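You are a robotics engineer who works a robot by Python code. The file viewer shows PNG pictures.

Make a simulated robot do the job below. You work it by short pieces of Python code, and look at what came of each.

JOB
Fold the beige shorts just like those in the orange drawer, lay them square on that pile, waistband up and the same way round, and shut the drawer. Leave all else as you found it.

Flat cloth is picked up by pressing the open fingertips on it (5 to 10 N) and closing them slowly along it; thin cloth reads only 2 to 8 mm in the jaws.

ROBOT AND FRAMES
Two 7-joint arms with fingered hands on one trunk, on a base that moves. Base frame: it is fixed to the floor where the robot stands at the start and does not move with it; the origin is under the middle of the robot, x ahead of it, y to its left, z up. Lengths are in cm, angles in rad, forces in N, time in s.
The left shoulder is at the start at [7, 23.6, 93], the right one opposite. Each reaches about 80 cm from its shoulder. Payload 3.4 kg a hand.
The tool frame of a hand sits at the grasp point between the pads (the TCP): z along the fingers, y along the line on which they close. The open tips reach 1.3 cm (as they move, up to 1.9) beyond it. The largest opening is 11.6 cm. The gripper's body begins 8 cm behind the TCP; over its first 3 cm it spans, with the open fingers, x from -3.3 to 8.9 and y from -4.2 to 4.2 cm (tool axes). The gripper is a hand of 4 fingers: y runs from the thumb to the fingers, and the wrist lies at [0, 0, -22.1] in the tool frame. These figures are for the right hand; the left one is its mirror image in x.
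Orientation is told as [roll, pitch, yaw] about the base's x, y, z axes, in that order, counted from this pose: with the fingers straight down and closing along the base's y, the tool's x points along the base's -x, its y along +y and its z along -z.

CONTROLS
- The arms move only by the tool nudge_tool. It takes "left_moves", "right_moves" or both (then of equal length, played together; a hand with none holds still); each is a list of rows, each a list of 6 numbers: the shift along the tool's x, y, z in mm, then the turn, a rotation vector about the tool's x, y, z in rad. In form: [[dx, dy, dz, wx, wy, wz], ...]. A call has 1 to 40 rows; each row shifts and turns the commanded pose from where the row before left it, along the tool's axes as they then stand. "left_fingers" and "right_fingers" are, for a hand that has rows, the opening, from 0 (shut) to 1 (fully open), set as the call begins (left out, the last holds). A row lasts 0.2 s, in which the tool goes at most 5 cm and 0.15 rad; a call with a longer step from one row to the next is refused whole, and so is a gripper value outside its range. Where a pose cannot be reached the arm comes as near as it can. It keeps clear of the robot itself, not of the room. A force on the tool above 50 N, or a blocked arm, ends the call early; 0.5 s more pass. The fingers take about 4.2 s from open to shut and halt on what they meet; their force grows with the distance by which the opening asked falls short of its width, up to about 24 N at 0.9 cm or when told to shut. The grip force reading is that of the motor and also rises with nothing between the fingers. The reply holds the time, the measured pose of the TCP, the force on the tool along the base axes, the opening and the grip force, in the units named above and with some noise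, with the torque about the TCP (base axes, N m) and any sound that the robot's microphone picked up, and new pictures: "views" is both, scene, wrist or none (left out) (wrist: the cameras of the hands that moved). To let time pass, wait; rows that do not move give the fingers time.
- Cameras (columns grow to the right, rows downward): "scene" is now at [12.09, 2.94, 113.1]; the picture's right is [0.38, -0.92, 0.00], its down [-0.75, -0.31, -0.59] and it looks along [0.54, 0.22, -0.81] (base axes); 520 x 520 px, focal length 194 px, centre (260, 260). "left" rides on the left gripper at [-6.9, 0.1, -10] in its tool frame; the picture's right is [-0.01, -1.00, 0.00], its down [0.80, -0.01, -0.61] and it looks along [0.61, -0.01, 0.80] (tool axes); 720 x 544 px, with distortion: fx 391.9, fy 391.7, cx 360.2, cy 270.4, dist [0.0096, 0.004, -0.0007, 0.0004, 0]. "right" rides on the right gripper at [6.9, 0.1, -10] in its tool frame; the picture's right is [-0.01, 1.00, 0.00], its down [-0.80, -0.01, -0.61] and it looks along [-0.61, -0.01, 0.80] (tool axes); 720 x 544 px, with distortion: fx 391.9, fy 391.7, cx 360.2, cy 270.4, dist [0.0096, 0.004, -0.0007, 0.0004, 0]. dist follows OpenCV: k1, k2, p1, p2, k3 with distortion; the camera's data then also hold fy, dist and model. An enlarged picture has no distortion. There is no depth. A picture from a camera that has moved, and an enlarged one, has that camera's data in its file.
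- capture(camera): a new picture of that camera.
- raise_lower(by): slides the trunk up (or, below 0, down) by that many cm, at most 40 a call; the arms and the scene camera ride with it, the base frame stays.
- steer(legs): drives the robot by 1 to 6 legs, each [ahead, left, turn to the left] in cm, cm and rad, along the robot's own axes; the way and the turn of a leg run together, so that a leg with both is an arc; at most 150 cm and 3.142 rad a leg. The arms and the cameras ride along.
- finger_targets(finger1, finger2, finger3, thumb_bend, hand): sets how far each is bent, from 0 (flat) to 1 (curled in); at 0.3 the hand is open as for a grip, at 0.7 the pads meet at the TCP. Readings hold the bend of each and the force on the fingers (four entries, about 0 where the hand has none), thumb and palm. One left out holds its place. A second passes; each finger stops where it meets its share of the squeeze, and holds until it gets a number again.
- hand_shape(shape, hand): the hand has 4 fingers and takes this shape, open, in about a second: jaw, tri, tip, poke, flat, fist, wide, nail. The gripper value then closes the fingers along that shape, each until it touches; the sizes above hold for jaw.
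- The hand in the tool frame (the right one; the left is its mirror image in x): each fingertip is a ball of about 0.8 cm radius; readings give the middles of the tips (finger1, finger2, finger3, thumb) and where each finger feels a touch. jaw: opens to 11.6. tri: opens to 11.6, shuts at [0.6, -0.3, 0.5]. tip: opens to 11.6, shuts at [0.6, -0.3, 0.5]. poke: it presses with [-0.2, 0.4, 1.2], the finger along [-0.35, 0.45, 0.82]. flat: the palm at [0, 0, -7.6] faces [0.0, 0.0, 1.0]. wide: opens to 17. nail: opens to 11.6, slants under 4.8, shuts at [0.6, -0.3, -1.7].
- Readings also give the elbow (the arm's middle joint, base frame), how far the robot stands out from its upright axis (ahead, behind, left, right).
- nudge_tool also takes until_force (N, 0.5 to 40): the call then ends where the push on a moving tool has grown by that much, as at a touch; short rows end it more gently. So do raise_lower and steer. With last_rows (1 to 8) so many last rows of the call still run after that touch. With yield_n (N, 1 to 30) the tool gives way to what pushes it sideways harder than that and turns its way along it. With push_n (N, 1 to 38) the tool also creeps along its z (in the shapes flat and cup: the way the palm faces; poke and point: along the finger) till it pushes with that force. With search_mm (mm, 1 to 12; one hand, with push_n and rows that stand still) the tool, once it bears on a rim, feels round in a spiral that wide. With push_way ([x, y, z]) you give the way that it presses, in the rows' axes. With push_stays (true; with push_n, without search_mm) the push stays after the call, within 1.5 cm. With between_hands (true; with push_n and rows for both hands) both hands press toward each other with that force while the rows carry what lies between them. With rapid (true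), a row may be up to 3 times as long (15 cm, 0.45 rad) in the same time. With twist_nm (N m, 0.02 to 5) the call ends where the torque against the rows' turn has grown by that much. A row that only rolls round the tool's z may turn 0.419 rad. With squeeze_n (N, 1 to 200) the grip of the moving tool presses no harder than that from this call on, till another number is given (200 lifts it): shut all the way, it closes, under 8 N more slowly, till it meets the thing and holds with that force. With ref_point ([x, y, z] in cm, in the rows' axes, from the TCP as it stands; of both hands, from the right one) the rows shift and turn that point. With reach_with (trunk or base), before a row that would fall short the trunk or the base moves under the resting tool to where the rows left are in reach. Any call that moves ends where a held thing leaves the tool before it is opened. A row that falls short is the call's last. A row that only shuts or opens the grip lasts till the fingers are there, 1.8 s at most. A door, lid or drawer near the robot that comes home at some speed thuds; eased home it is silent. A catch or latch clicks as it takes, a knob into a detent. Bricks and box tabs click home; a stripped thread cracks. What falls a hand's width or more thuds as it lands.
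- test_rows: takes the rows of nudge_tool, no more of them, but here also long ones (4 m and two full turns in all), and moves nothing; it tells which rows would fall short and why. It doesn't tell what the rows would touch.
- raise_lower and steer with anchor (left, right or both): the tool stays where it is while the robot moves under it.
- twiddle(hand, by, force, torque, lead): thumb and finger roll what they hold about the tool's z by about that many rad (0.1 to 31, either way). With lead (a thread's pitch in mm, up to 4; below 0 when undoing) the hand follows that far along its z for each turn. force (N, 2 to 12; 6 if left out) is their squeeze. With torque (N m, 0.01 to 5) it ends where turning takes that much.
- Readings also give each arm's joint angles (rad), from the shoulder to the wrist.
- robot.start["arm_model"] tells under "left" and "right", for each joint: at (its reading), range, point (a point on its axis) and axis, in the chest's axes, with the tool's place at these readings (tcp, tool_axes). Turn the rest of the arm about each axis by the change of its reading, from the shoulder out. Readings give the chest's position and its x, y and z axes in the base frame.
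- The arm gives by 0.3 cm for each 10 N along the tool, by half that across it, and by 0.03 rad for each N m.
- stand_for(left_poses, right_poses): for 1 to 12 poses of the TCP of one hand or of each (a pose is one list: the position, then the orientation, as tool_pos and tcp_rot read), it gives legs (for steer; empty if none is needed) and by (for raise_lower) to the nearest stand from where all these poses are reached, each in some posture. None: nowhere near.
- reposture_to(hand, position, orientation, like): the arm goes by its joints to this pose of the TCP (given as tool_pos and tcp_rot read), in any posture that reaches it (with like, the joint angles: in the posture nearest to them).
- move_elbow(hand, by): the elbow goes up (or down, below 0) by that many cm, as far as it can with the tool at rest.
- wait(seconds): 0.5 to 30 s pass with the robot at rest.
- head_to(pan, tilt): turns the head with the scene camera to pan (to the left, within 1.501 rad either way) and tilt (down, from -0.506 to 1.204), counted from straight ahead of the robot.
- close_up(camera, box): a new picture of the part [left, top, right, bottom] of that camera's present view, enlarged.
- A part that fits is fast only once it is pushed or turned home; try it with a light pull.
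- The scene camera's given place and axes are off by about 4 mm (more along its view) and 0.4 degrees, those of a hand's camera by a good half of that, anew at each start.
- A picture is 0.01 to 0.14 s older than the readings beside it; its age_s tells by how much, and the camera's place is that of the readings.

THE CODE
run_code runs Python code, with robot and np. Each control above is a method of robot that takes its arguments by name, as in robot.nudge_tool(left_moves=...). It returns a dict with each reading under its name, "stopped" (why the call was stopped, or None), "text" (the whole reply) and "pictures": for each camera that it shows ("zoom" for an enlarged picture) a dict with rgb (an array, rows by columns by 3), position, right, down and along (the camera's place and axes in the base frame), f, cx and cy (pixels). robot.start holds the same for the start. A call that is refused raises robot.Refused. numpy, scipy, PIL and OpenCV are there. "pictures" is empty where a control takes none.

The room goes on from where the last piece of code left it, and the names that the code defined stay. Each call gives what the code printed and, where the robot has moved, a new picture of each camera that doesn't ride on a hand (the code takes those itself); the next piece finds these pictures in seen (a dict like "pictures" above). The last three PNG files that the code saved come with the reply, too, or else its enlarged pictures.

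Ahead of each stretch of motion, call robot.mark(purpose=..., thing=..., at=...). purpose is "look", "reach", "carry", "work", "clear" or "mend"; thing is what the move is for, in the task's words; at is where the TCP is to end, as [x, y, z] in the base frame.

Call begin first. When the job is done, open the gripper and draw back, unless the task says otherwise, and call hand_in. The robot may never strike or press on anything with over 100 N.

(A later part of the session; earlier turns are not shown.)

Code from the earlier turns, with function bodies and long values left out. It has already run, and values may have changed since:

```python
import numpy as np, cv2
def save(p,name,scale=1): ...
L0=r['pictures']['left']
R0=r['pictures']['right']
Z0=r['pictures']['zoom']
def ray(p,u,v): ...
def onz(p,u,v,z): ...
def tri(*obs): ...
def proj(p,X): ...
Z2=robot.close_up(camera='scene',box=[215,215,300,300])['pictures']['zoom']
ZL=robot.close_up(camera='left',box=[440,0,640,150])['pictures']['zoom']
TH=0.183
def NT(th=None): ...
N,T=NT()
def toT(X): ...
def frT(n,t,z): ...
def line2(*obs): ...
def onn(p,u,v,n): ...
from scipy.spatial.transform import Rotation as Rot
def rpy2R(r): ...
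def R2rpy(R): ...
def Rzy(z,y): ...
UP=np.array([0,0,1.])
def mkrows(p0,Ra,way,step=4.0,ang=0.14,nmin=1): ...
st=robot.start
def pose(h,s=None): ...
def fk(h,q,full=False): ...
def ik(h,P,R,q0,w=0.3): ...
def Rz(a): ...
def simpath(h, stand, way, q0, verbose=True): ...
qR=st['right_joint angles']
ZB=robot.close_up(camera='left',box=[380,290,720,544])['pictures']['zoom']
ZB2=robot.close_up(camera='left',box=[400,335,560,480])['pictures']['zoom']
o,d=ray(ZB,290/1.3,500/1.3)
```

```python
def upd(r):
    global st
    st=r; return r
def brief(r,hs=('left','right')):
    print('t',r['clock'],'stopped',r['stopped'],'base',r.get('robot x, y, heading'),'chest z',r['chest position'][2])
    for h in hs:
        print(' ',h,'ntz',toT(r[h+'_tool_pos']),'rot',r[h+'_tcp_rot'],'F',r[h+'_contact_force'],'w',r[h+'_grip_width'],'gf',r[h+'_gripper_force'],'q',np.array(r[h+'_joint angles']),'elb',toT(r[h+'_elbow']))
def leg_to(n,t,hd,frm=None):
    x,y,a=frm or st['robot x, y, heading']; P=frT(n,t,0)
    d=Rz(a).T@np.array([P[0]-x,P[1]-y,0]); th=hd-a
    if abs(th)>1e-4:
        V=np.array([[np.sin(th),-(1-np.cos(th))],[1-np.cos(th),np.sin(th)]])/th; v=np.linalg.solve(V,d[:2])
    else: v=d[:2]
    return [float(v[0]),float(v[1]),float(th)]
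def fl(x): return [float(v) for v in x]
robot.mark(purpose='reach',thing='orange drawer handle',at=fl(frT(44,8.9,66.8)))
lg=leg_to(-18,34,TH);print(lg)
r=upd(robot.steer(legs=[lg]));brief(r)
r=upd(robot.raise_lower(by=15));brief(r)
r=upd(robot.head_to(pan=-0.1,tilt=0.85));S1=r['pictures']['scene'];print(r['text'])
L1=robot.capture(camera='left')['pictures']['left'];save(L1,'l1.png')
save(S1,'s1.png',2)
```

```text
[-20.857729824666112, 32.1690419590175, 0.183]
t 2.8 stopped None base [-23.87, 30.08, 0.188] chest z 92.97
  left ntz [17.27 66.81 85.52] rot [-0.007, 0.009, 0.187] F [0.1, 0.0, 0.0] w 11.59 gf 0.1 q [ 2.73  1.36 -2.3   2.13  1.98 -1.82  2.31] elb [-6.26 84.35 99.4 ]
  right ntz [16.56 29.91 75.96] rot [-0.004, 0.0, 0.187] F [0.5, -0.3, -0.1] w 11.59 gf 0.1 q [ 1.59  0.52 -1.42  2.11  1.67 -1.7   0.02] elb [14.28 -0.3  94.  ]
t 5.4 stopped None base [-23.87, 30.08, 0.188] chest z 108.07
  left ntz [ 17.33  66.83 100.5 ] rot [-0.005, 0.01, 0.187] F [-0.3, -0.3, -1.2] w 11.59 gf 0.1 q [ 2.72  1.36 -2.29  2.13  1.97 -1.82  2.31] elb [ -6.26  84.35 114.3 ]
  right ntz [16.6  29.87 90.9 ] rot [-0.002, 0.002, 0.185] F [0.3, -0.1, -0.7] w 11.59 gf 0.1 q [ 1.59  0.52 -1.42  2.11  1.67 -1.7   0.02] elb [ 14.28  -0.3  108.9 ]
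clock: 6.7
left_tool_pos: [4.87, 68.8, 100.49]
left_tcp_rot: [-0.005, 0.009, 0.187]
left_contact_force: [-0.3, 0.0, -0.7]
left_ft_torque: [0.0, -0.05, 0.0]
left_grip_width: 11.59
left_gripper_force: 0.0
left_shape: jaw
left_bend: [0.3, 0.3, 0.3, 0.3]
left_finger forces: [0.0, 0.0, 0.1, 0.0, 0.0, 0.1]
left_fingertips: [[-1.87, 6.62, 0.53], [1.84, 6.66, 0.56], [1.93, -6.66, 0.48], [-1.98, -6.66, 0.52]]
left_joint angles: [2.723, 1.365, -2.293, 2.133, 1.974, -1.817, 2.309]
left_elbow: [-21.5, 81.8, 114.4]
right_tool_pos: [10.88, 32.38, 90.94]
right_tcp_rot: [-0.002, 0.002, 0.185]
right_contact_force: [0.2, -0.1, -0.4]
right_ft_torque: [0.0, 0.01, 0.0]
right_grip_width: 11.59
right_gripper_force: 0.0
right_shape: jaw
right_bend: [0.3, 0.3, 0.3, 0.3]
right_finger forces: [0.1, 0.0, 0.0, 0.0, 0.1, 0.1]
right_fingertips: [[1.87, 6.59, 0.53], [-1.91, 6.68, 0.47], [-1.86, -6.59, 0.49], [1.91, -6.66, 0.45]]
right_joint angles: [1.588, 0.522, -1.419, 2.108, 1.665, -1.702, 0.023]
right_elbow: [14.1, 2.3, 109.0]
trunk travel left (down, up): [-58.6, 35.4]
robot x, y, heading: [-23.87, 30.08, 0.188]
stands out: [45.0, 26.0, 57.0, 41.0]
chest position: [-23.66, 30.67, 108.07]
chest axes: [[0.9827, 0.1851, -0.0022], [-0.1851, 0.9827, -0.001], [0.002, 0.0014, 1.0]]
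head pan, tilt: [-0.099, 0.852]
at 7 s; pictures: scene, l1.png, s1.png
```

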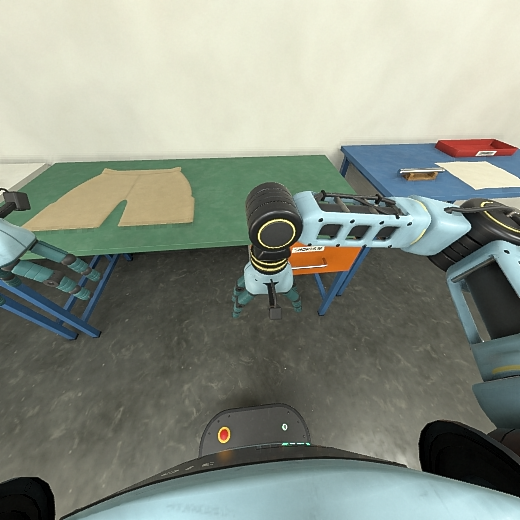

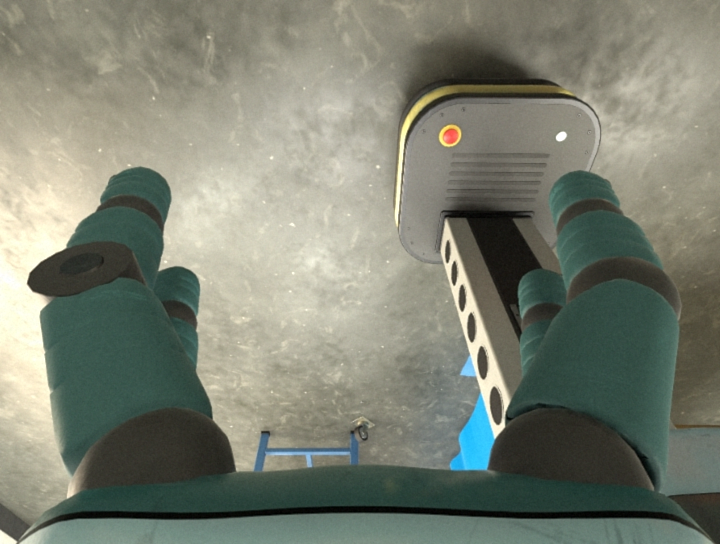

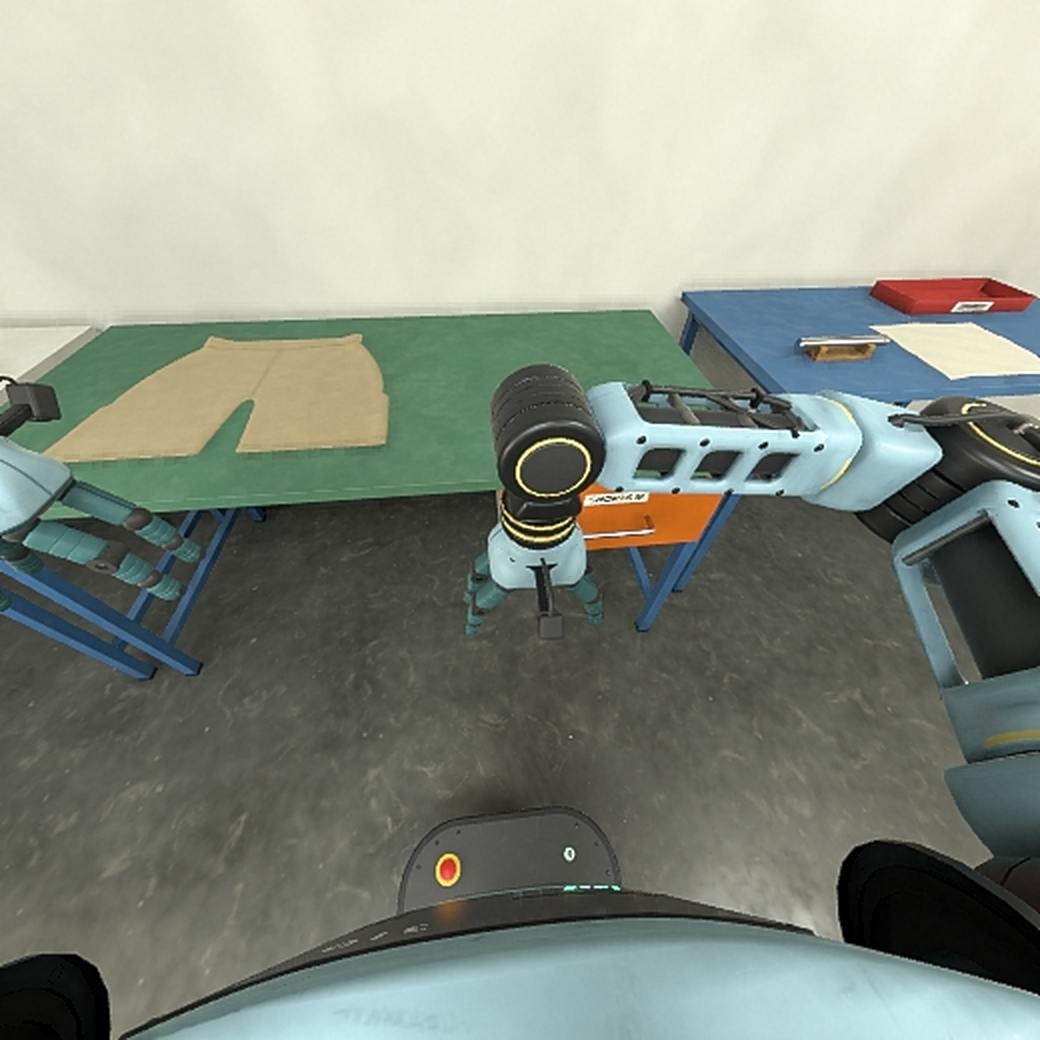

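```python
ZS1=robot.close_up(camera='scene',box=[15,110,205,300])['pictures']['zoom']; save(ZS1,'zs1.png',2)
ZH1=robot.close_up(camera='scene',box=[280,215,370,305])['pictures']['zoom']; save(ZH1,'zh1.png',2)
pit=0.35;RH=Rzy(N*np.cos(pit)-UP*np.sin(pit),UP)
p,R=pose('right')
rows=mkrows(p,R,[(frT(35,8.9,69.5),RH),(frT(44,8.9,66.7),RH),(frT(5,8.9,66.7),RH)])
print(len(rows));print(robot.test_rows(right_moves=rows)['text'])
```

```text
27
every row is in reach
right fingertips at the last pose, as now bent (base frame): [[5.7, 12.0, 72.7], [6.4, 8.2, 72.7], [1.9, 7.4, 60.3], [1.2, 11.1, 60.3]]
at 7 s; pictures: scene, zs1.png, zh1.png
```

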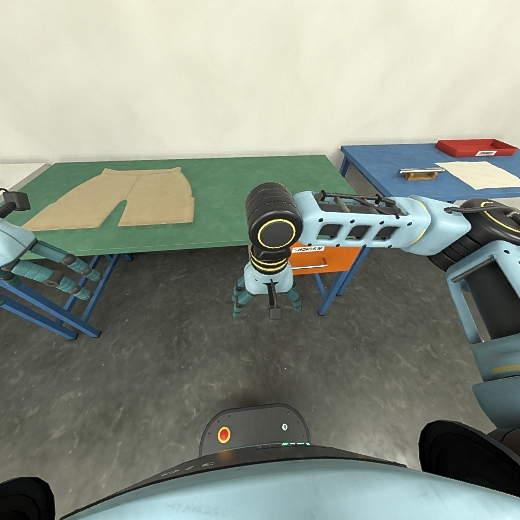

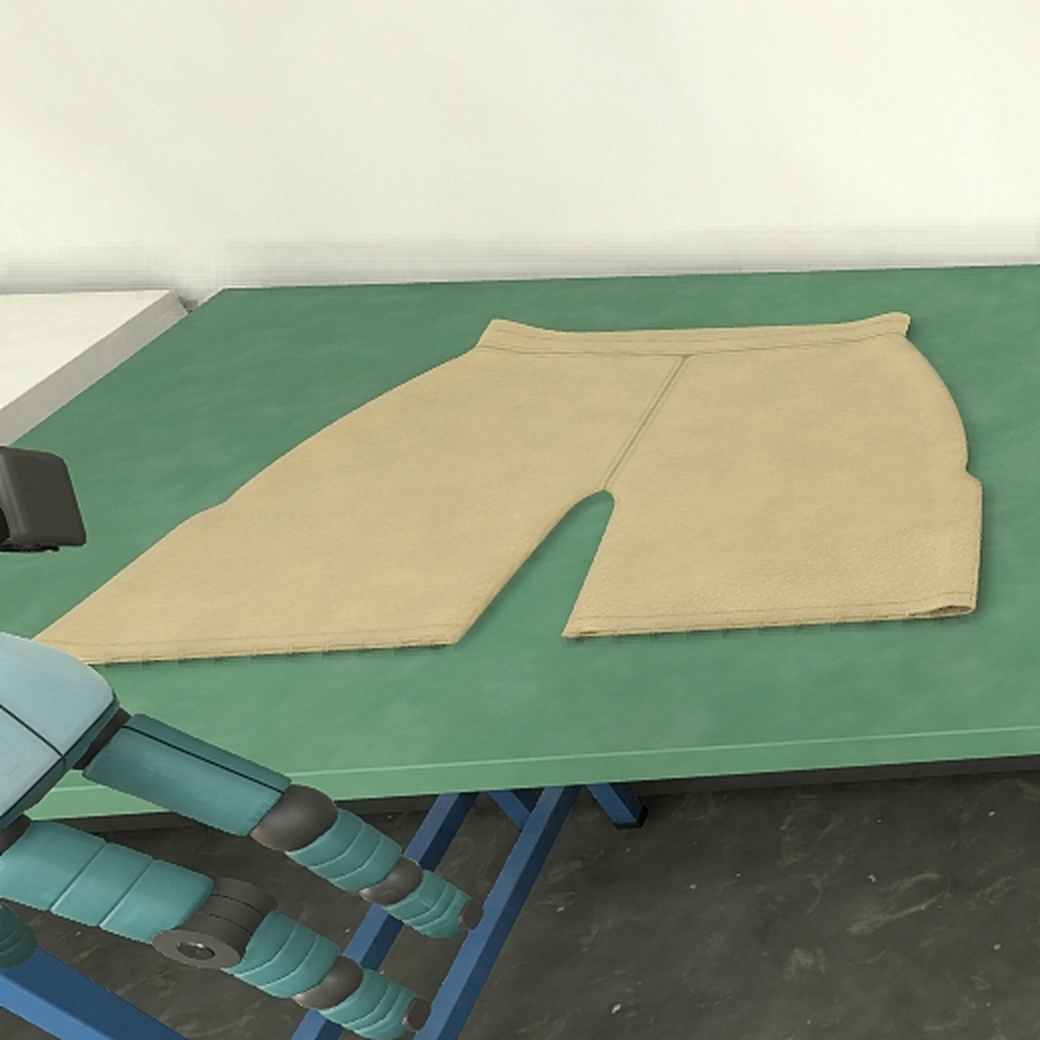

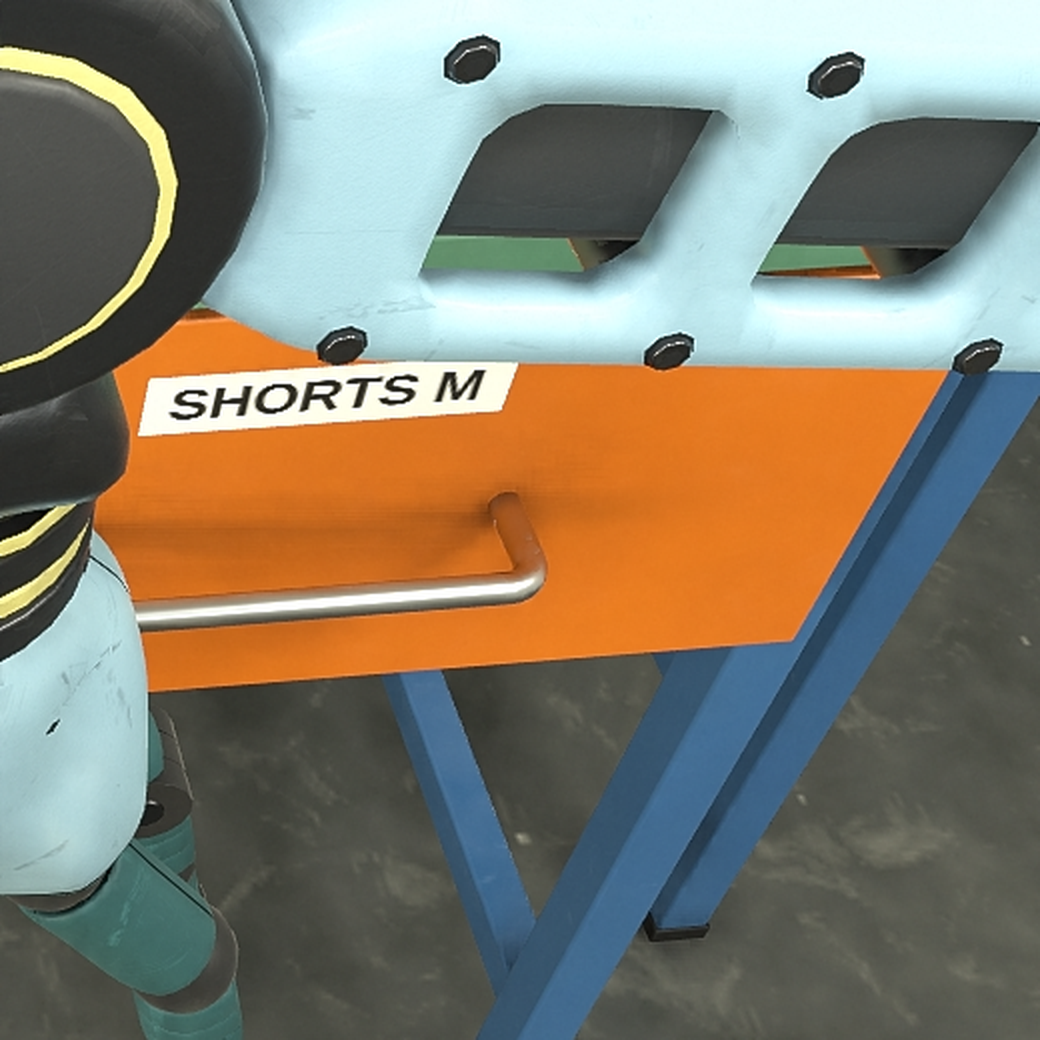

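```python
def T3(*o):
    X,e=tri(*o);return toT(X),e
print('post R',T3((Z2,421,264),(ZH1,252,253)))
print('corner R',T3((Z2,402,326),(ZH1,264,292)))
print('lab BL',T3((Z2,120,146),(ZH1,69,218)),'lab BR',T3((Z2,401,190.5),(ZH1,250,205)))
print('hem inner R',T3((Z0,83,201),(ZS1,281,318)),'waist R',T3((Z0,324,100),(ZS1,454,157)))
robot.mark(purpose='reach',thing='orange drawer handle',at=fl(frT(44,8.9,66.7)))
p,R=pose('right')
rows=mkrows(p,R,[(frT(36,8.9,69.5),RH)])
r=upd(robot.nudge_tool(right_moves=rows,right_fingers=0.4,views='wrist'));brief(r,['right'])
R1=r['pictures']['right'];save(R1,'r1.png');print(r['right_fingertips'])
```

```text
post R (array([48.09,  0.85, 65.87]), [0.06, 0.06])
corner R (array([44.18,  1.24, 66.01]), [0.05, 0.05])
lab BL (array([47.73, 15.59, 71.56]), [0.05, 0.05]) lab BR (array([48.14,  2.31, 71.12]), [0.04, 0.04])
hem inner R (array([59.1 , 82.48, 81.27]), [0.14, 0.14]) waist R (array([108.59,  66.88,  81.51]), [0.09, 0.09])
t 10.3 stopped None base [-23.87, 30.08, 0.188] chest z 108.0
  right ntz [35.93  8.84 69.49] rot [1.225, 0.002, -1.384] F [0.7, 0.1, -2.0] w 4.62 gf 0.0 q [ 0.58  1.01 -1.43  1.8  -0.71 -0.88  1.98] elb [ -1.08 -10.78  94.  ]
[[1.86, 3.06, 0.5], [-1.9, 3.08, 0.51], [-1.86, -3.08, 0.5], [1.87, -3.12, 0.4]]
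at 10 s; pictures: scene, r1.png
```

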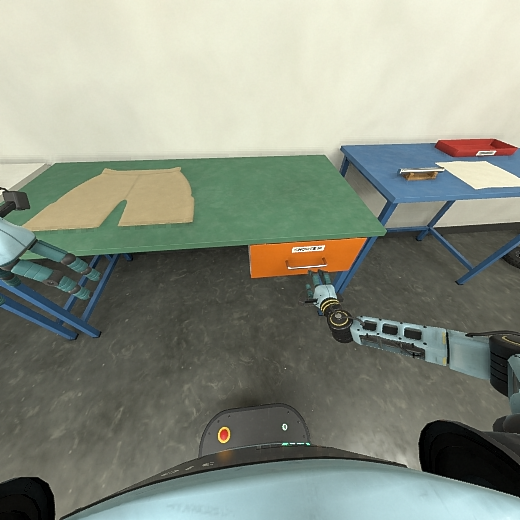

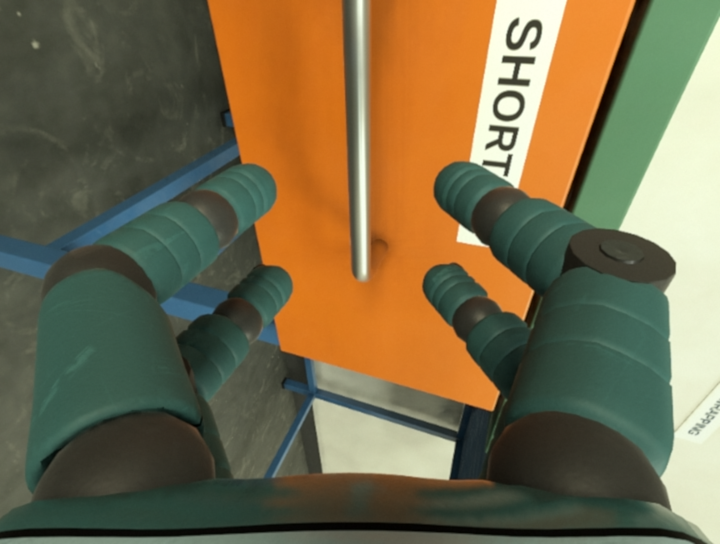

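```python
print(line2((R1,356,10),(R1,361,260),(Z2,150,288),(Z2,350,321)))
print(line2((R1,356,10),(R1,361,260),(ZH1,100,306),(ZH1,240,295)))
print(line2((R1,356,10),(R1,361,260),(ZL,350,40)))
print('lab BR',T3((Z2,401,190.5),(ZH1,250,205),(R1,457,241)))
print('dr BR',T3((R0,353,270),(ZH1,397,320),(R1,281,350)))
```

```text
(array([43.45, 66.76]), array([-0.05,  0.05, -0.04,  0.04]))
(array([43.4 , 66.77]), array([-0.05,  0.05, -0.02,  0.02]))
(array([43.36, 66.79]), array([-0.05,  0.05,  0.  ]))
lab BR (array([47.8 ,  2.38, 71.53]), [0.09, 0.14, 0.06])
dr BR (array([ 48.45, -14.38,  56.02]), [0.28, 0.51, 0.34])
at 10 s; pictures: none, as the robot has not moved
```

```python
p,R=pose('right')
rows=mkrows(p,R,[(frT(42,8.9,67.3),RH),(frT(44.1,8.9,66.52),RH,2)],step=3)
r=upd(robot.nudge_tool(right_moves=rows));brief(r,['right'])
r=upd(robot.nudge_tool(right_moves=[[0]*6]*3,right_fingers=0.0,views='wrist'));brief(r,['right'])
print(r['right_fingertips'],r['right_finger forces'])
R2=r['pictures']['right'];save(R2,'r1.png')
```

```text
t 12.2 stopped None base [-23.87, 30.08, 0.188] chest z 107.92
  right ntz [44.17  8.93 66.49] rot [1.218, 0.002, -1.386] F [0.8, 0.3, -1.7] w 4.62 gf 0.1 q [ 0.68  0.77 -1.41  1.39 -0.7  -0.69  2.02] elb [ 3.11 -6.27 91.5 ]
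t 14.6 stopped None base [-23.87, 30.08, 0.188] chest z 107.92
  right ntz [44.27  8.87 66.46] rot [1.218, 0.0, -1.386] F [3.9, 0.9, -2.5] w 0.78 gf 24.1 q [ 0.68  0.77 -1.41  1.39 -0.7  -0.69  2.02] elb [ 3.11 -6.27 91.5 ]
[[1.92, 1.02, 0.36], [-1.95, 1.13, 0.39], [-1.96, -0.99, 0.35], [1.89, -1.03, 0.42]] [20.2, 20.4, 20.0, 0.1, 22.1, 0.0]
at 15 s; pictures: scene, r1.png
```

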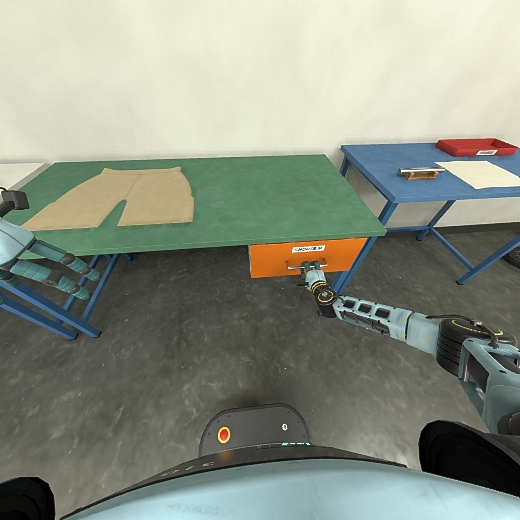

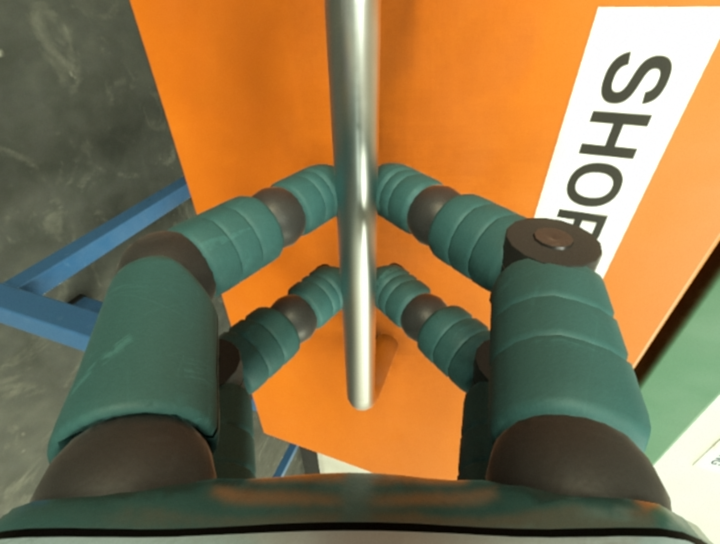

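```python
robot.mark(purpose='work',thing='orange drawer',at=fl(frT(5,8.9,66.5)))
p,R=pose('right')
rows=mkrows(p,R,[(p-N*38,R)],step=2)
r=upd(robot.nudge_tool(right_moves=rows,until_force=18,yield_n=8,views='wrist'));brief(r,['right']);print(r['text'][:400])
R3=r['pictures']['right'];save(R3,'r1.png')
```

```text
t 30.4 stopped None base [-23.87, 30.08, 0.188] chest z 107.92
  right ntz [ 6.3   8.48 66.47] rot [1.22, -0.005, -1.377] F [5.6, -6.1, -2.6] w 0.78 gf 23.9 q [-0.06  1.19 -1.62  2.09 -1.38 -1.44  2.23] elb [-11.77 -13.59  95.1 ]
clock: 30.4
left_tool_pos: [4.93, 68.58, 100.56]
left_tcp_rot: [-0.004, 0.01, 0.187]
left_contact_force: [0.1, -0.5, -0.1]
left_ft_torque: [0.08, 0.02, 0.0]
left_grip_width: 11.59
left_gripper_force: 0.1
left_shape: jaw
left_bend: [0.3, 0.3, 0.3, 0.3]
left_finger forces: [0.0, 0.0, 0.0, 0.0, 0.1, 0.0]
left_fingertips: [[-1.87, 6.62, 0.53], [1.84, 6.66, 0.56], [1.93, -6.66, 0.48], [-1.98, -6.66, 0.
at 30 s; pictures: scene, r1.png
```

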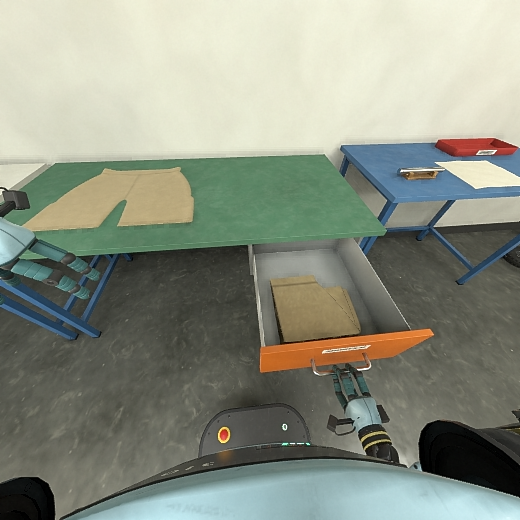

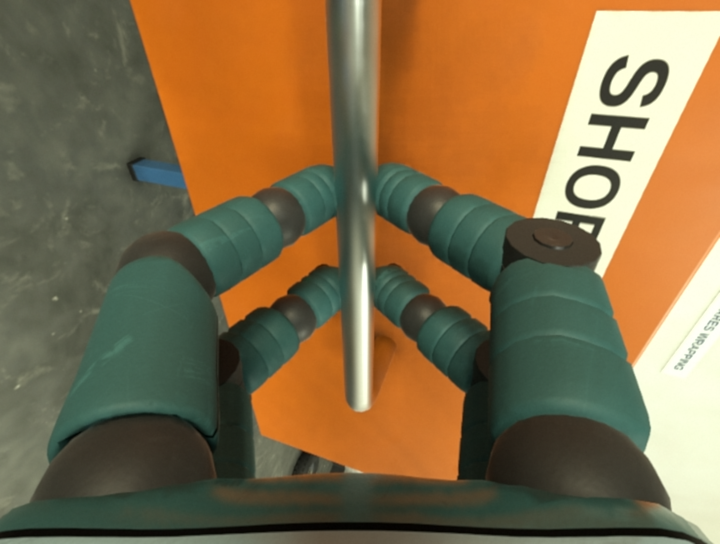

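```python
S2=seen['scene']
P1=robot.close_up(camera='scene',box=[260,255,370,365])['pictures']['zoom']; save(P1,'p1.png',2)
P2=robot.close_up(camera='scene',box=[262,265,332,335])['pictures']['zoom']; save(P2,'p2.png',2)
P3=robot.close_up(camera='scene',box=[300,270,370,340])['pictures']['zoom']; save(P3,'p3.png',2)
```

```text
at 30 s; pictures: p1.png, p2.png, p3.png
```

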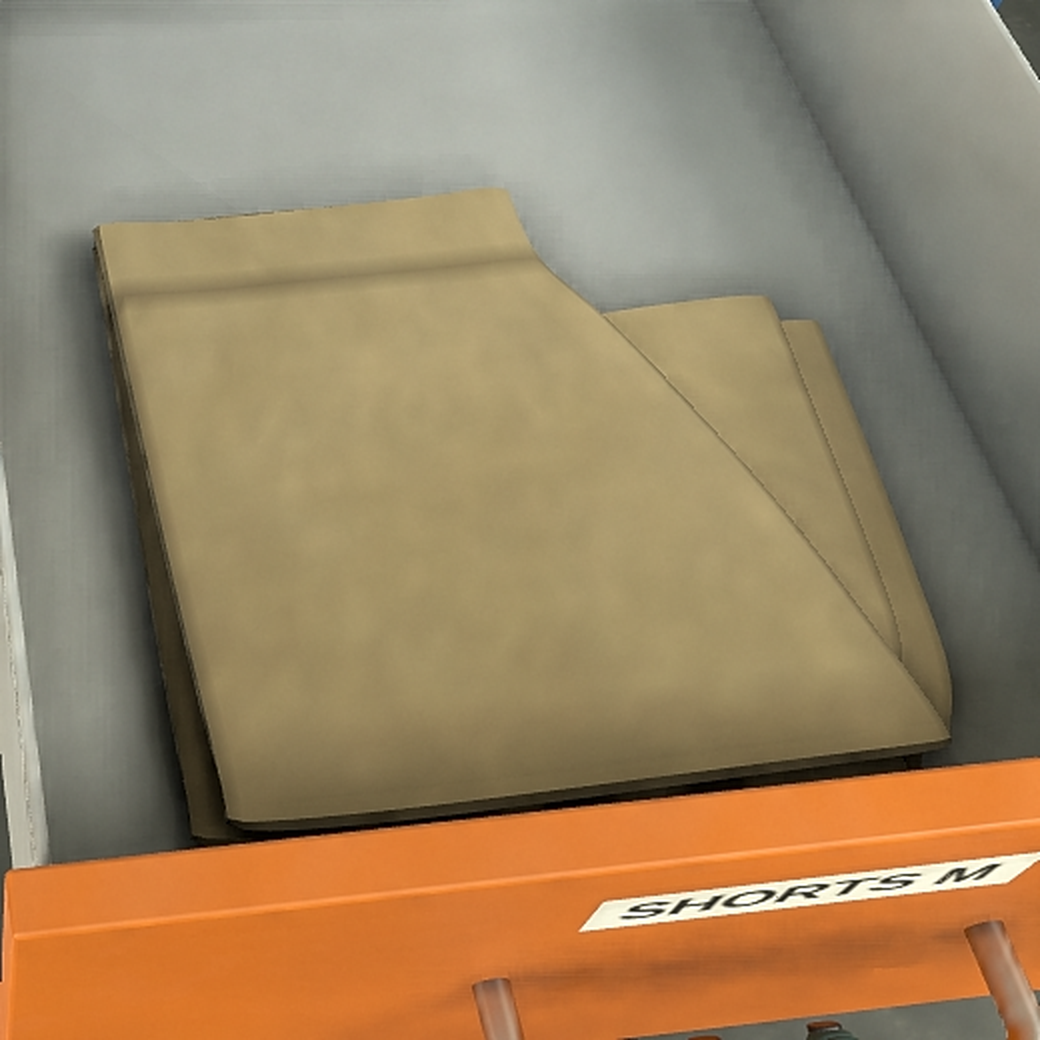

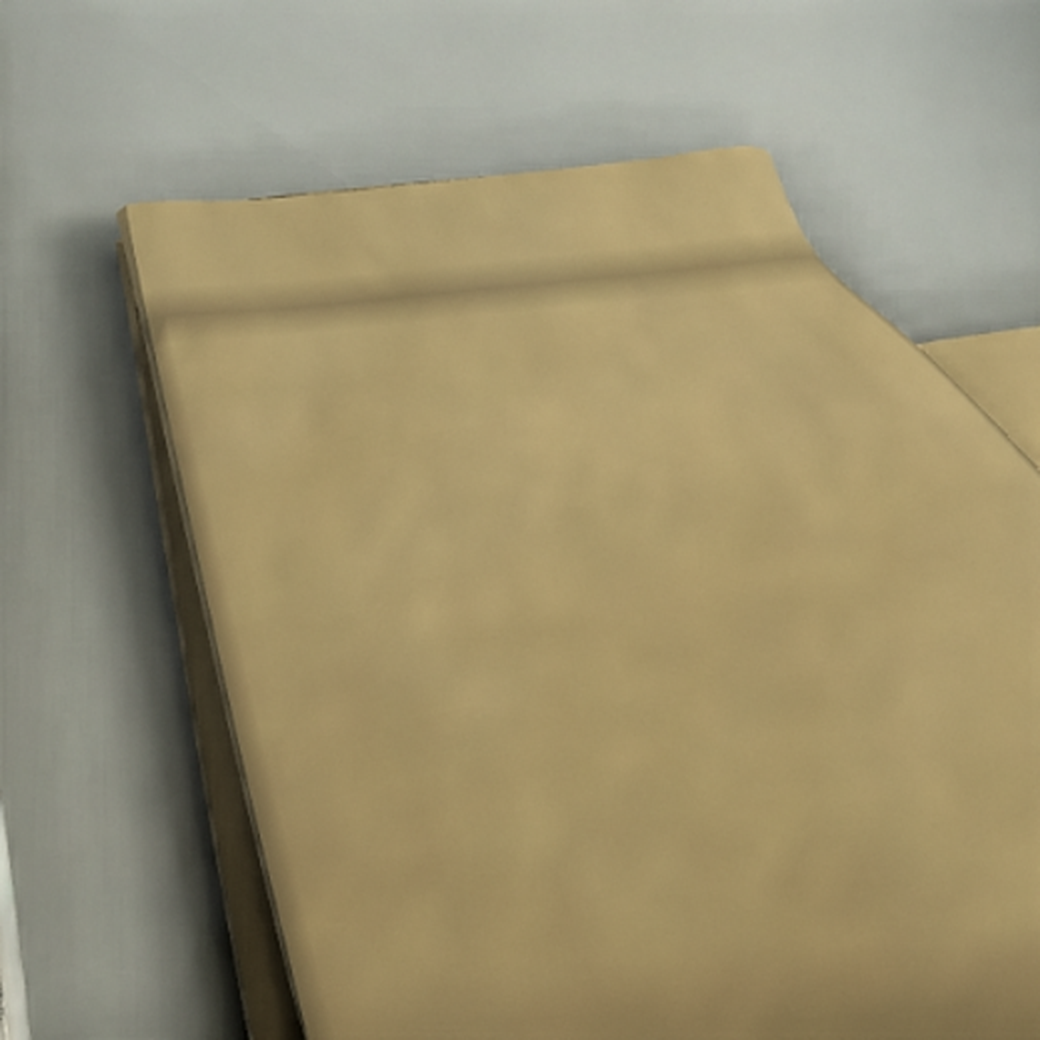

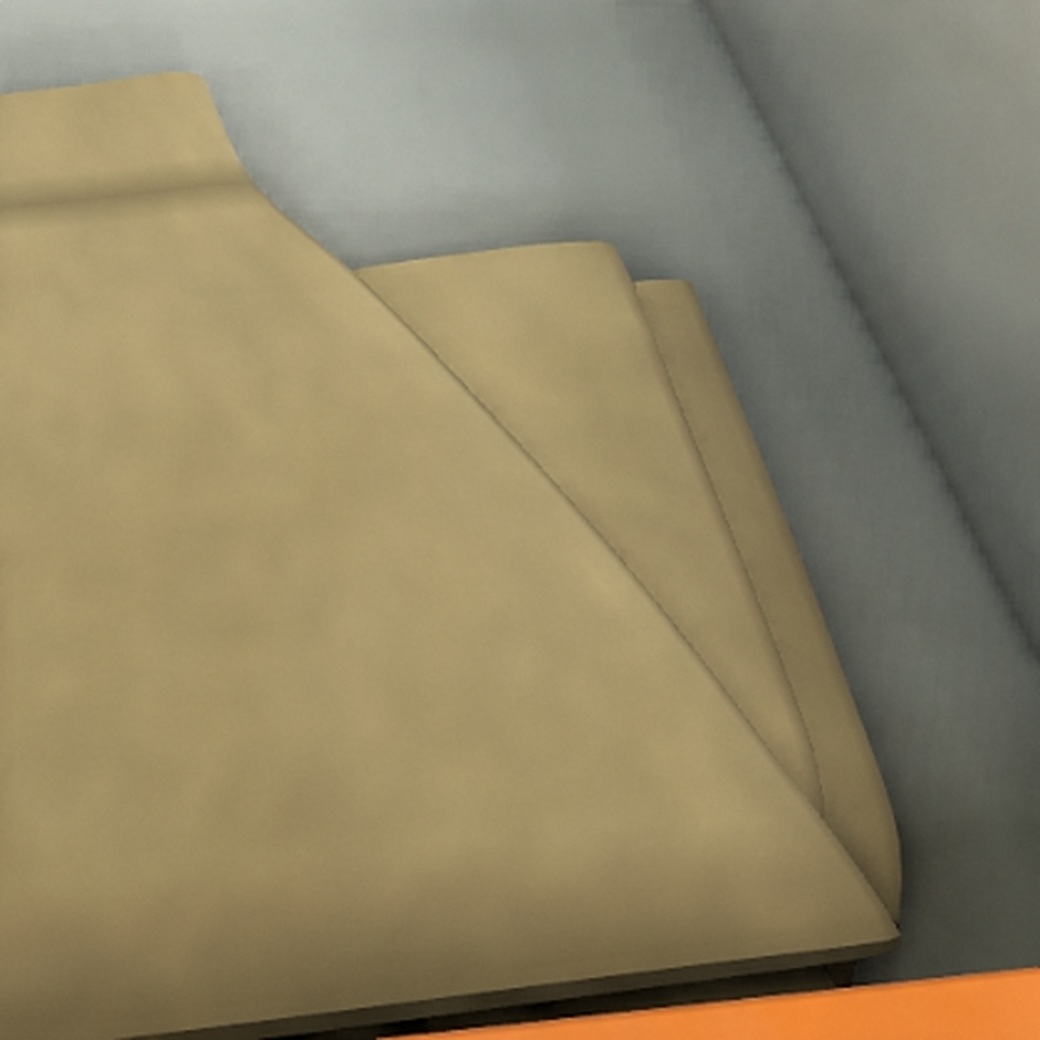

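```python
def oz(p,u,v,z,s=1): return toT(onz(p,u/s,v/s,z))
for z in (61,63,65):
    print('z',z)
    for nm,u,v in [('waist L',97,226),('waist R',503,188),('band R',537,255),('fold R',950,740),('fold L',228,820),('hem R',768,296),('hem2 R',818,321),('low L',193,838)]:
        print('  ',nm,oz(P1,u,v,z,2))
print('front top', oz(P1,6,871,77.6,2),oz(P1,1039,757,77.6,2),oz(P1,15,937,77.6,2))
print('floor/wall R',[ (z,oz(P1,757,5,z,2),oz(P1,1035,550,z,2)) for z in (57,58,59)])
print('shorts')
for nm,u,v in [('waistL',493,321),('waistR',908,315),('waist mid',700,327),('band mid',686,356),('crotch',606,490),('hemRin',563,636),('hemRout',975,610),('hemLin',456,643),('hemL',90,663),('sideL',35,638),('sideL2',228,503),('sideR2',968,470),('bandL',475,348),('bandR',905,337)]:
    print('  ',nm,oz(ZS1,u,v,81.2,2))
print('table edge',oz(S2,60,256,80.4),oz(S2,385,230,80.4),'far',oz(S2,54,162,80.4),oz(S2,325,155,80.4))
print('feet',[oz(S2,u,v,0) for u,v in [(97,337),(72,339),(129,260),(321,315),(339,295)]])
PL=robot.close_up(camera='scene',box=[0,215,150,365])['pictures']['zoom']; save(PL,'p1.png',2)
PD=robot.close_up(camera='scene',box=[240,215,440,415])['pictures']['zoom']; save(PD,'p2.png',2)
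```

```text
z 61
   waist L [42.92 24.51 61.  ]
   waist R [43.22  5.68 61.  ]
   band R [39.44  5.2  61.  ]
   fold R [16.89 -3.73 61.  ]
   fold L [16.63 23.25 61.  ]
   hem R [36.34 -4.24 61.  ]
   hem2 R [34.89 -5.92 61.  ]
   low L [16.14 24.6  61.  ]
z 63
   waist L [41.51 24.78 63.  ]
   waist R [41.8  6.5 63. ]
   band R [38.13  6.03 63.  ]
   fold R [16.25 -2.63 63.  ]
   fold L [16.   23.55 63.  ]
   hem R [35.13 -3.13 63.  ]
   hem2 R [33.71 -4.76 63.  ]
   low L [15.52 24.86 63.  ]
z 65
   waist L [40.1  25.04 65.  ]
   waist R [40.38  7.32 65.  ]
   band R [36.83  6.87 65.  ]
   fold R [15.6  -1.53 65.  ]
   fold L [15.37 23.85 65.  ]
   hem R [33.91 -2.02 65.  ]
   hem2 R [32.54 -3.6  65.  ]
   low L [14.9  25.12 65.  ]
front top [10.64 31.85 77.6 ] [10.87  3.14 77.6 ] [ 8.99 31.78 77.6 ]
floor/wall R [(57, array([ 56.54, -12.65,  57.  ]), array([ 25.47, -12.92,  57.  ])), (58, array([ 55.68, -12.01,  58.  ]), array([ 25.05, -12.27,  58.  ])), (59, array([ 54.83, -11.37,  59.  ]), array([ 24.62, -11.62,  59.  ]))]
shorts
   waistL [111.39 108.44  81.2 ]
   waistR [108.89  67.03  81.2 ]
   waist mid [108.05  87.27  81.2 ]
   band mid [101.74  86.75  81.2 ]
   crotch [78.06 86.03 81.2 ]
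   hemRin [58.96 82.38 81.2 ]
   hemRout [59.21 54.   81.2 ]
   hemLin [58.87 89.5  81.2 ]
   hemL [ 59.  113.4  81.2]
   sideL [ 62.22 119.02  81.2 ]
   sideL2 [ 78.94 115.59  81.2 ]
   sideR2 [78.38 57.01 81.2 ]
   bandL [105.38 107.66  81.2 ]
   bandR [103.88  66.48  81.2 ]
table edge [45.5  96.42 80.4 ] [ 47.65 -19.52  80.4 ] far [125.87 143.67  80.4 ] [120.07 -19.46  80.4 ]
feet [array([ 50.78, 135.46,   0.  ]), array([ 51.01, 151.08,   0.  ]), array([118.25, 137.75,   0.  ]), array([ 51.54, -15.1 ,   0.  ]), array([ 66. , -33.6,   0. ])]
at 30 s; pictures: p1.png, p2.png
```

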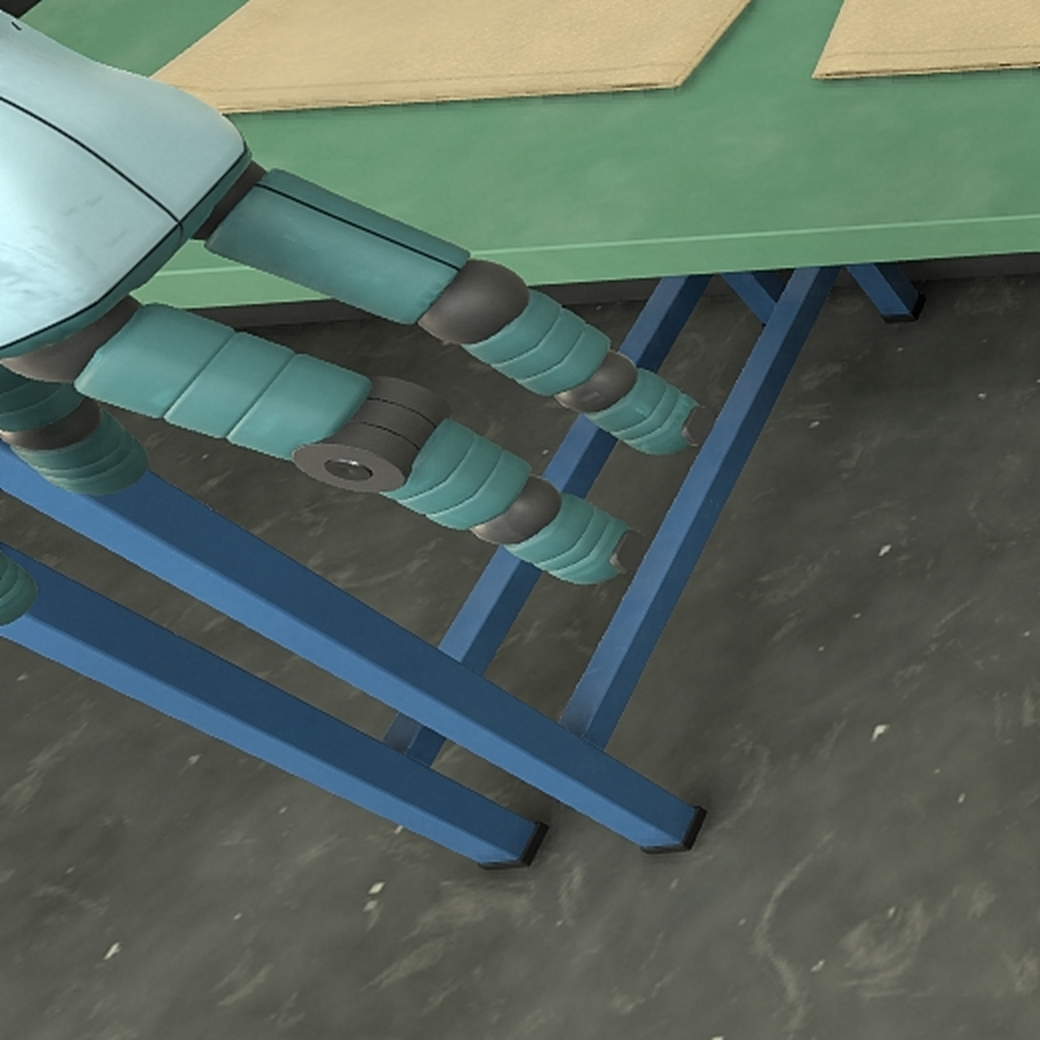

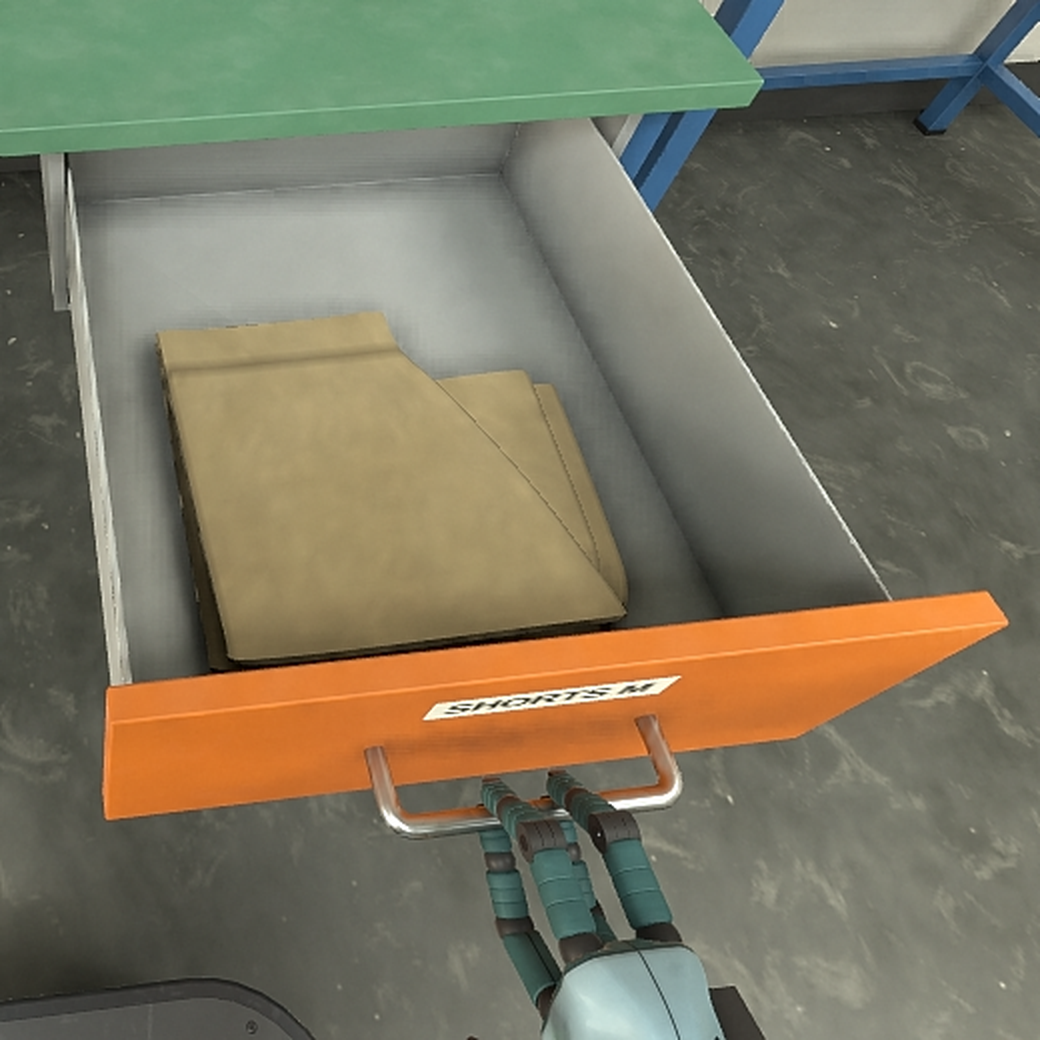

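```python
def Rv(yaw_t=0.,tn=0.,tt=0.):
    # hand down, closing along t turned by yaw_t; fingers lean by tn toward +n and tt toward +t
    y=Rz(yaw_t)@T
    return Rot.from_rotvec(-T*tn+N*tt).as_matrix()@Rzy(-UP,y)
print(Rv(0,0.3,0)[:,2]@N,Rv(0,0,0.3)[:,2]@T)
def asif(stand,P,R):
    # pose that, from the present stand, is the same relative to the chest as (P,R) from 'stand'
    C=frT(*stand[:3]);Rc=Rz(TH+stand[3]);C0=np.array(st['chest position']);a=np.array(st['chest axes'][0]);R0_=Rz(np.arctan2(a[1],a[0]))
    return C0+R0_@Rc.T@(P-C),R0_@Rc.T@R
def two(wl,wr,step=4.0,ang=0.14,ns=None):
    pl,Rl=pose('left');pr,Rr=pose('right');WL=[];WR=[];a=(pl,Rl);b=(pr,Rr)
    for i,(l,r_) in enumerate(zip(wl,wr)):
        l=(np.array(l[0],float),a[1] if l[1] is None else l[1]);r_=(np.array(r_[0],float),b[1] if r_[1] is None else r_[1])
        n=1
        for u,v in ((a,l),(b,r_)):
            n=max(n,int(np.ceil(max(np.linalg.norm(v[0]-u[0])/step,Rot.from_matrix(u[1].T@v[1]).magnitude()/ang))))
        if ns and ns[i]: n=ns[i]
        WL.append((l[0],l[1],n));WR.append((r_[0],r_[1],n));a,b=l,r_
    return mkrows(pl,Rl,WL),mkrows(pr,Rr,WR)
d=np.radians
pl,Rl=pose('left')
pre_r=[(frT(0,8.5,68),RH),(frT(0,7,84),Rv(-1.0,0.7,0)),(frT(17,6,98),Rv(-0.4))]
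pre_l=[(pl,Rl)]*3
SS=(39.5,96,111,d(30));EE=(35,55,111,d(25))
def tst(seq):
    wl=pre_l+[asif(s,*l) for s,l,r_ in seq];wr=pre_r+[asif(s,*r_) for s,l,r_ in seq]
    a,b=two(wl,wr,ns=[1]*len(wl));print(robot.test_rows(left_moves=a,right_moves=b)['text'])
seq=[(SS,(frT(64.5,116,90),Rv()),(frT(103,106,90),Rv())),
     (SS,(frT(64.5,116,81.7),Rv()),(frT(103,106,81.7),Rv())),
     (SS,(frT(64.5,103,99),Rv()),(frT(103,99,94),Rv(0,0.25,0.1))),
     (EE,(frT(64.5,75,99),Rv()),(frT(103,71,94),Rv(0,0.25,0.1))),
     (EE,(frT(64.5,59,83),Rv()),(frT(103,69,83),Rv(0,0.35,0.4)))]
tst(seq)
```

```text
0.29552020666133955 0.29552020666133955
right hand would fall short: row 2, 3, 4, 5, 6, 7, 8 (row 2: joint 4 at its end (1 is at the shoulder); short by 9.7 cm and 0.454 rad; another posture of the arm reaches the last pose; with reach_with the robot looks for a place from which the rows are in reach)
left fingertips at the last pose, as now bent (base frame): [[9.2, 33.0, 79.5], [5.6, 34.0, 79.5], [2.3, 21.2, 79.5], [6.0, 20.2, 79.5]]
right fingertips at the last pose, as now bent (base frame): [[44.0, 29.0, 79.4], [47.4, 27.9, 80.7], [47.1, 26.1, 79.9], [43.8, 27.2, 78.7]]
at 30 s; pictures: scene
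```

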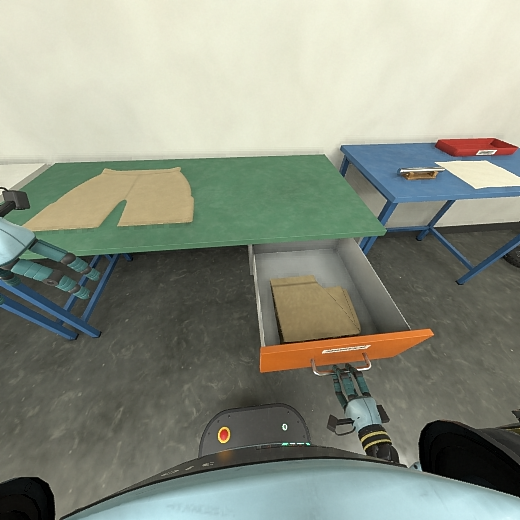

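```python
print(R2rpy(RH),R2rpy(Rv(-np.pi/2,np.pi/2-0.35,0)))
for pre_r in ([(frT(0.5,8.5,68),RH),(frT(2,-2,81),Rv(-1.4,1.1,0)),(frT(18,2,90),Rv(-0.9,0.5,0)),(frT(22,5,98),Rv(-0.4))],
              [(frT(0.5,8.5,68),RH),(frT(2,-6,81),Rv(-1.2,0.9,0)),(frT(18,0,92),Rv(-0.7,0.3,0)),(frT(22,5,98),Rv(-0.4))]):
    pre_l=[(pl,Rl)]*len(pre_r)
    simpath('right',(-17.7,34.4,107.9,TH+0.003),pre_r,st['right_joint angles'])
    tst(seq)
```

```text
[ 1.22 -0.   -1.39] [ 1.22 -0.   -1.39]
  q [-0.17  1.19 -1.7   2.1  -1.49 -1.57  2.24] err 0.00 elbow [-13.24 -13.63  95.35]
  q [-0.3   1.96 -1.65  2.46 -1.58 -1.49  2.46] err 1.66 elbow [ -8.76 -15.69 115.28]
  q [ 0.19  2.52 -0.44  2.46 -1.15  0.42  2.95] err 6.91 elbow [-12.42  -6.32 129.43]
  q [-0.13  2.5   0.17  2.03 -0.72  1.19  2.4 ] err 0.00 elbow [ -5.12  -5.3  129.51]
right hand would fall short: row 2, 3, 4, 5, 6, 7, 8, 9 (row 2: joint 4 at its end (1 is at the shoulder); short by 2.7 cm and 0.035 rad; another posture of the arm reaches the last pose; with reach_with the robot looks for a place from which the rows are in reach)
left fingertips at the last pose, as now bent (base frame): [[9.2, 33.0, 79.5], [5.6, 34.0, 79.5], [2.3, 21.2, 79.5], [6.0, 20.2, 79.5]]
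right fingertips at the last pose, as now bent (base frame): [[44.0, 29.0, 79.4], [47.4, 27.9, 80.7], [47.1, 26.1, 79.9], [43.8, 27.2, 78.7]]
  q [-0.17  1.19 -1.7   2.1  -1.49 -1.57  2.24] err 0.00 elbow [-13.24 -13.63  95.35]
  q [-0.35  2.23 -1.57  2.46 -1.54 -1.28  2.54] err 1.99 elbow [ -5.83 -12.71 121.4 ]
  q [ 0.25  2.52 -0.37  2.44 -1.02  0.67  2.71] err 5.19 elbow [-13.58  -6.18 129.42]
  q [-0.13  2.52  0.16  2.03 -0.7   1.18  2.39] err 0.01 elbow [ -5.16  -4.95 129.78]
right hand would fall short: row 2, 3, 4, 5, 6, 7, 8, 9 (row 2: joint 4 at its end (1 is at the shoulder); short by 5.7 cm and 0.14 rad; another posture of the arm reaches the last pose; with reach_with the robot looks for a place from which the rows are in reach)
left fingertips at the last pose, as now bent (base frame): [[9.2, 33.0, 79.5], [5.6, 34.0, 79.5], [2.3, 21.2, 79.5], [6.0, 20.2, 79.5]]
right fingertips at the last pose, as now bent (base frame): [[44.0, 29.1, 79.4], [47.4, 27.9, 80.7], [47.1, 26.1, 79.9], [43.8, 27.2, 78.7]]
at 30 s; pictures: scene
```

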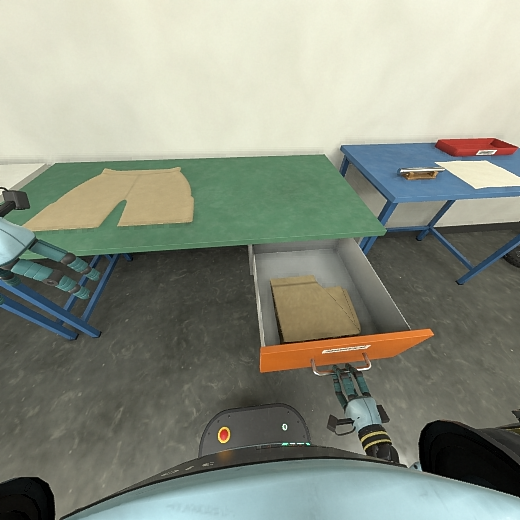

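```python
pre_r=[(frT(0.5,8.5,68),RH),(frT(18,10,76),Rv(-1.1,0.8,0)),(frT(24,12,96),Rv(-0.45))]
pre_l=[(pl,Rl)]*len(pre_r)
simpath('right',(-17.7,34.4,107.9,TH+0.003),pre_r,st['right_joint angles'])
tst(seq)
```

```text
q [-0.17  1.19 -1.7   2.1  -1.49 -1.57  2.24] err 0.00 elbow [-13.24 -13.63  95.35]
  q [ 0.22  1.37 -1.13  2.46 -0.18 -1.07  1.1 ] err 3.75 elbow [ -7.81 -15.53 100.31]
  q [ 1.41  0.97 -1.06  1.99  1.65 -1.96 -0.1 ] err 4.17 elbow [  6.81 -10.33 106.51]
right hand would fall short: row 2, 3, 4, 5, 6, 7, 8 (row 2: joint 4 at its end (1 is at the shoulder); short by 8.7 cm and 0.279 rad; another posture of the arm reaches the last pose; with reach_with the robot looks for a place from which the rows are in reach)
left fingertips at the last pose, as now bent (base frame): [[9.2, 33.0, 79.5], [5.6, 34.0, 79.5], [2.3, 21.2, 79.5], [6.0, 20.2, 79.5]]
right fingertips at the last pose, as now bent (base frame): [[44.0, 29.0, 79.4], [47.4, 27.9, 80.7], [47.1, 26.1, 79.9], [43.8, 27.2, 78.7]]
at 30 s; pictures: scene
```

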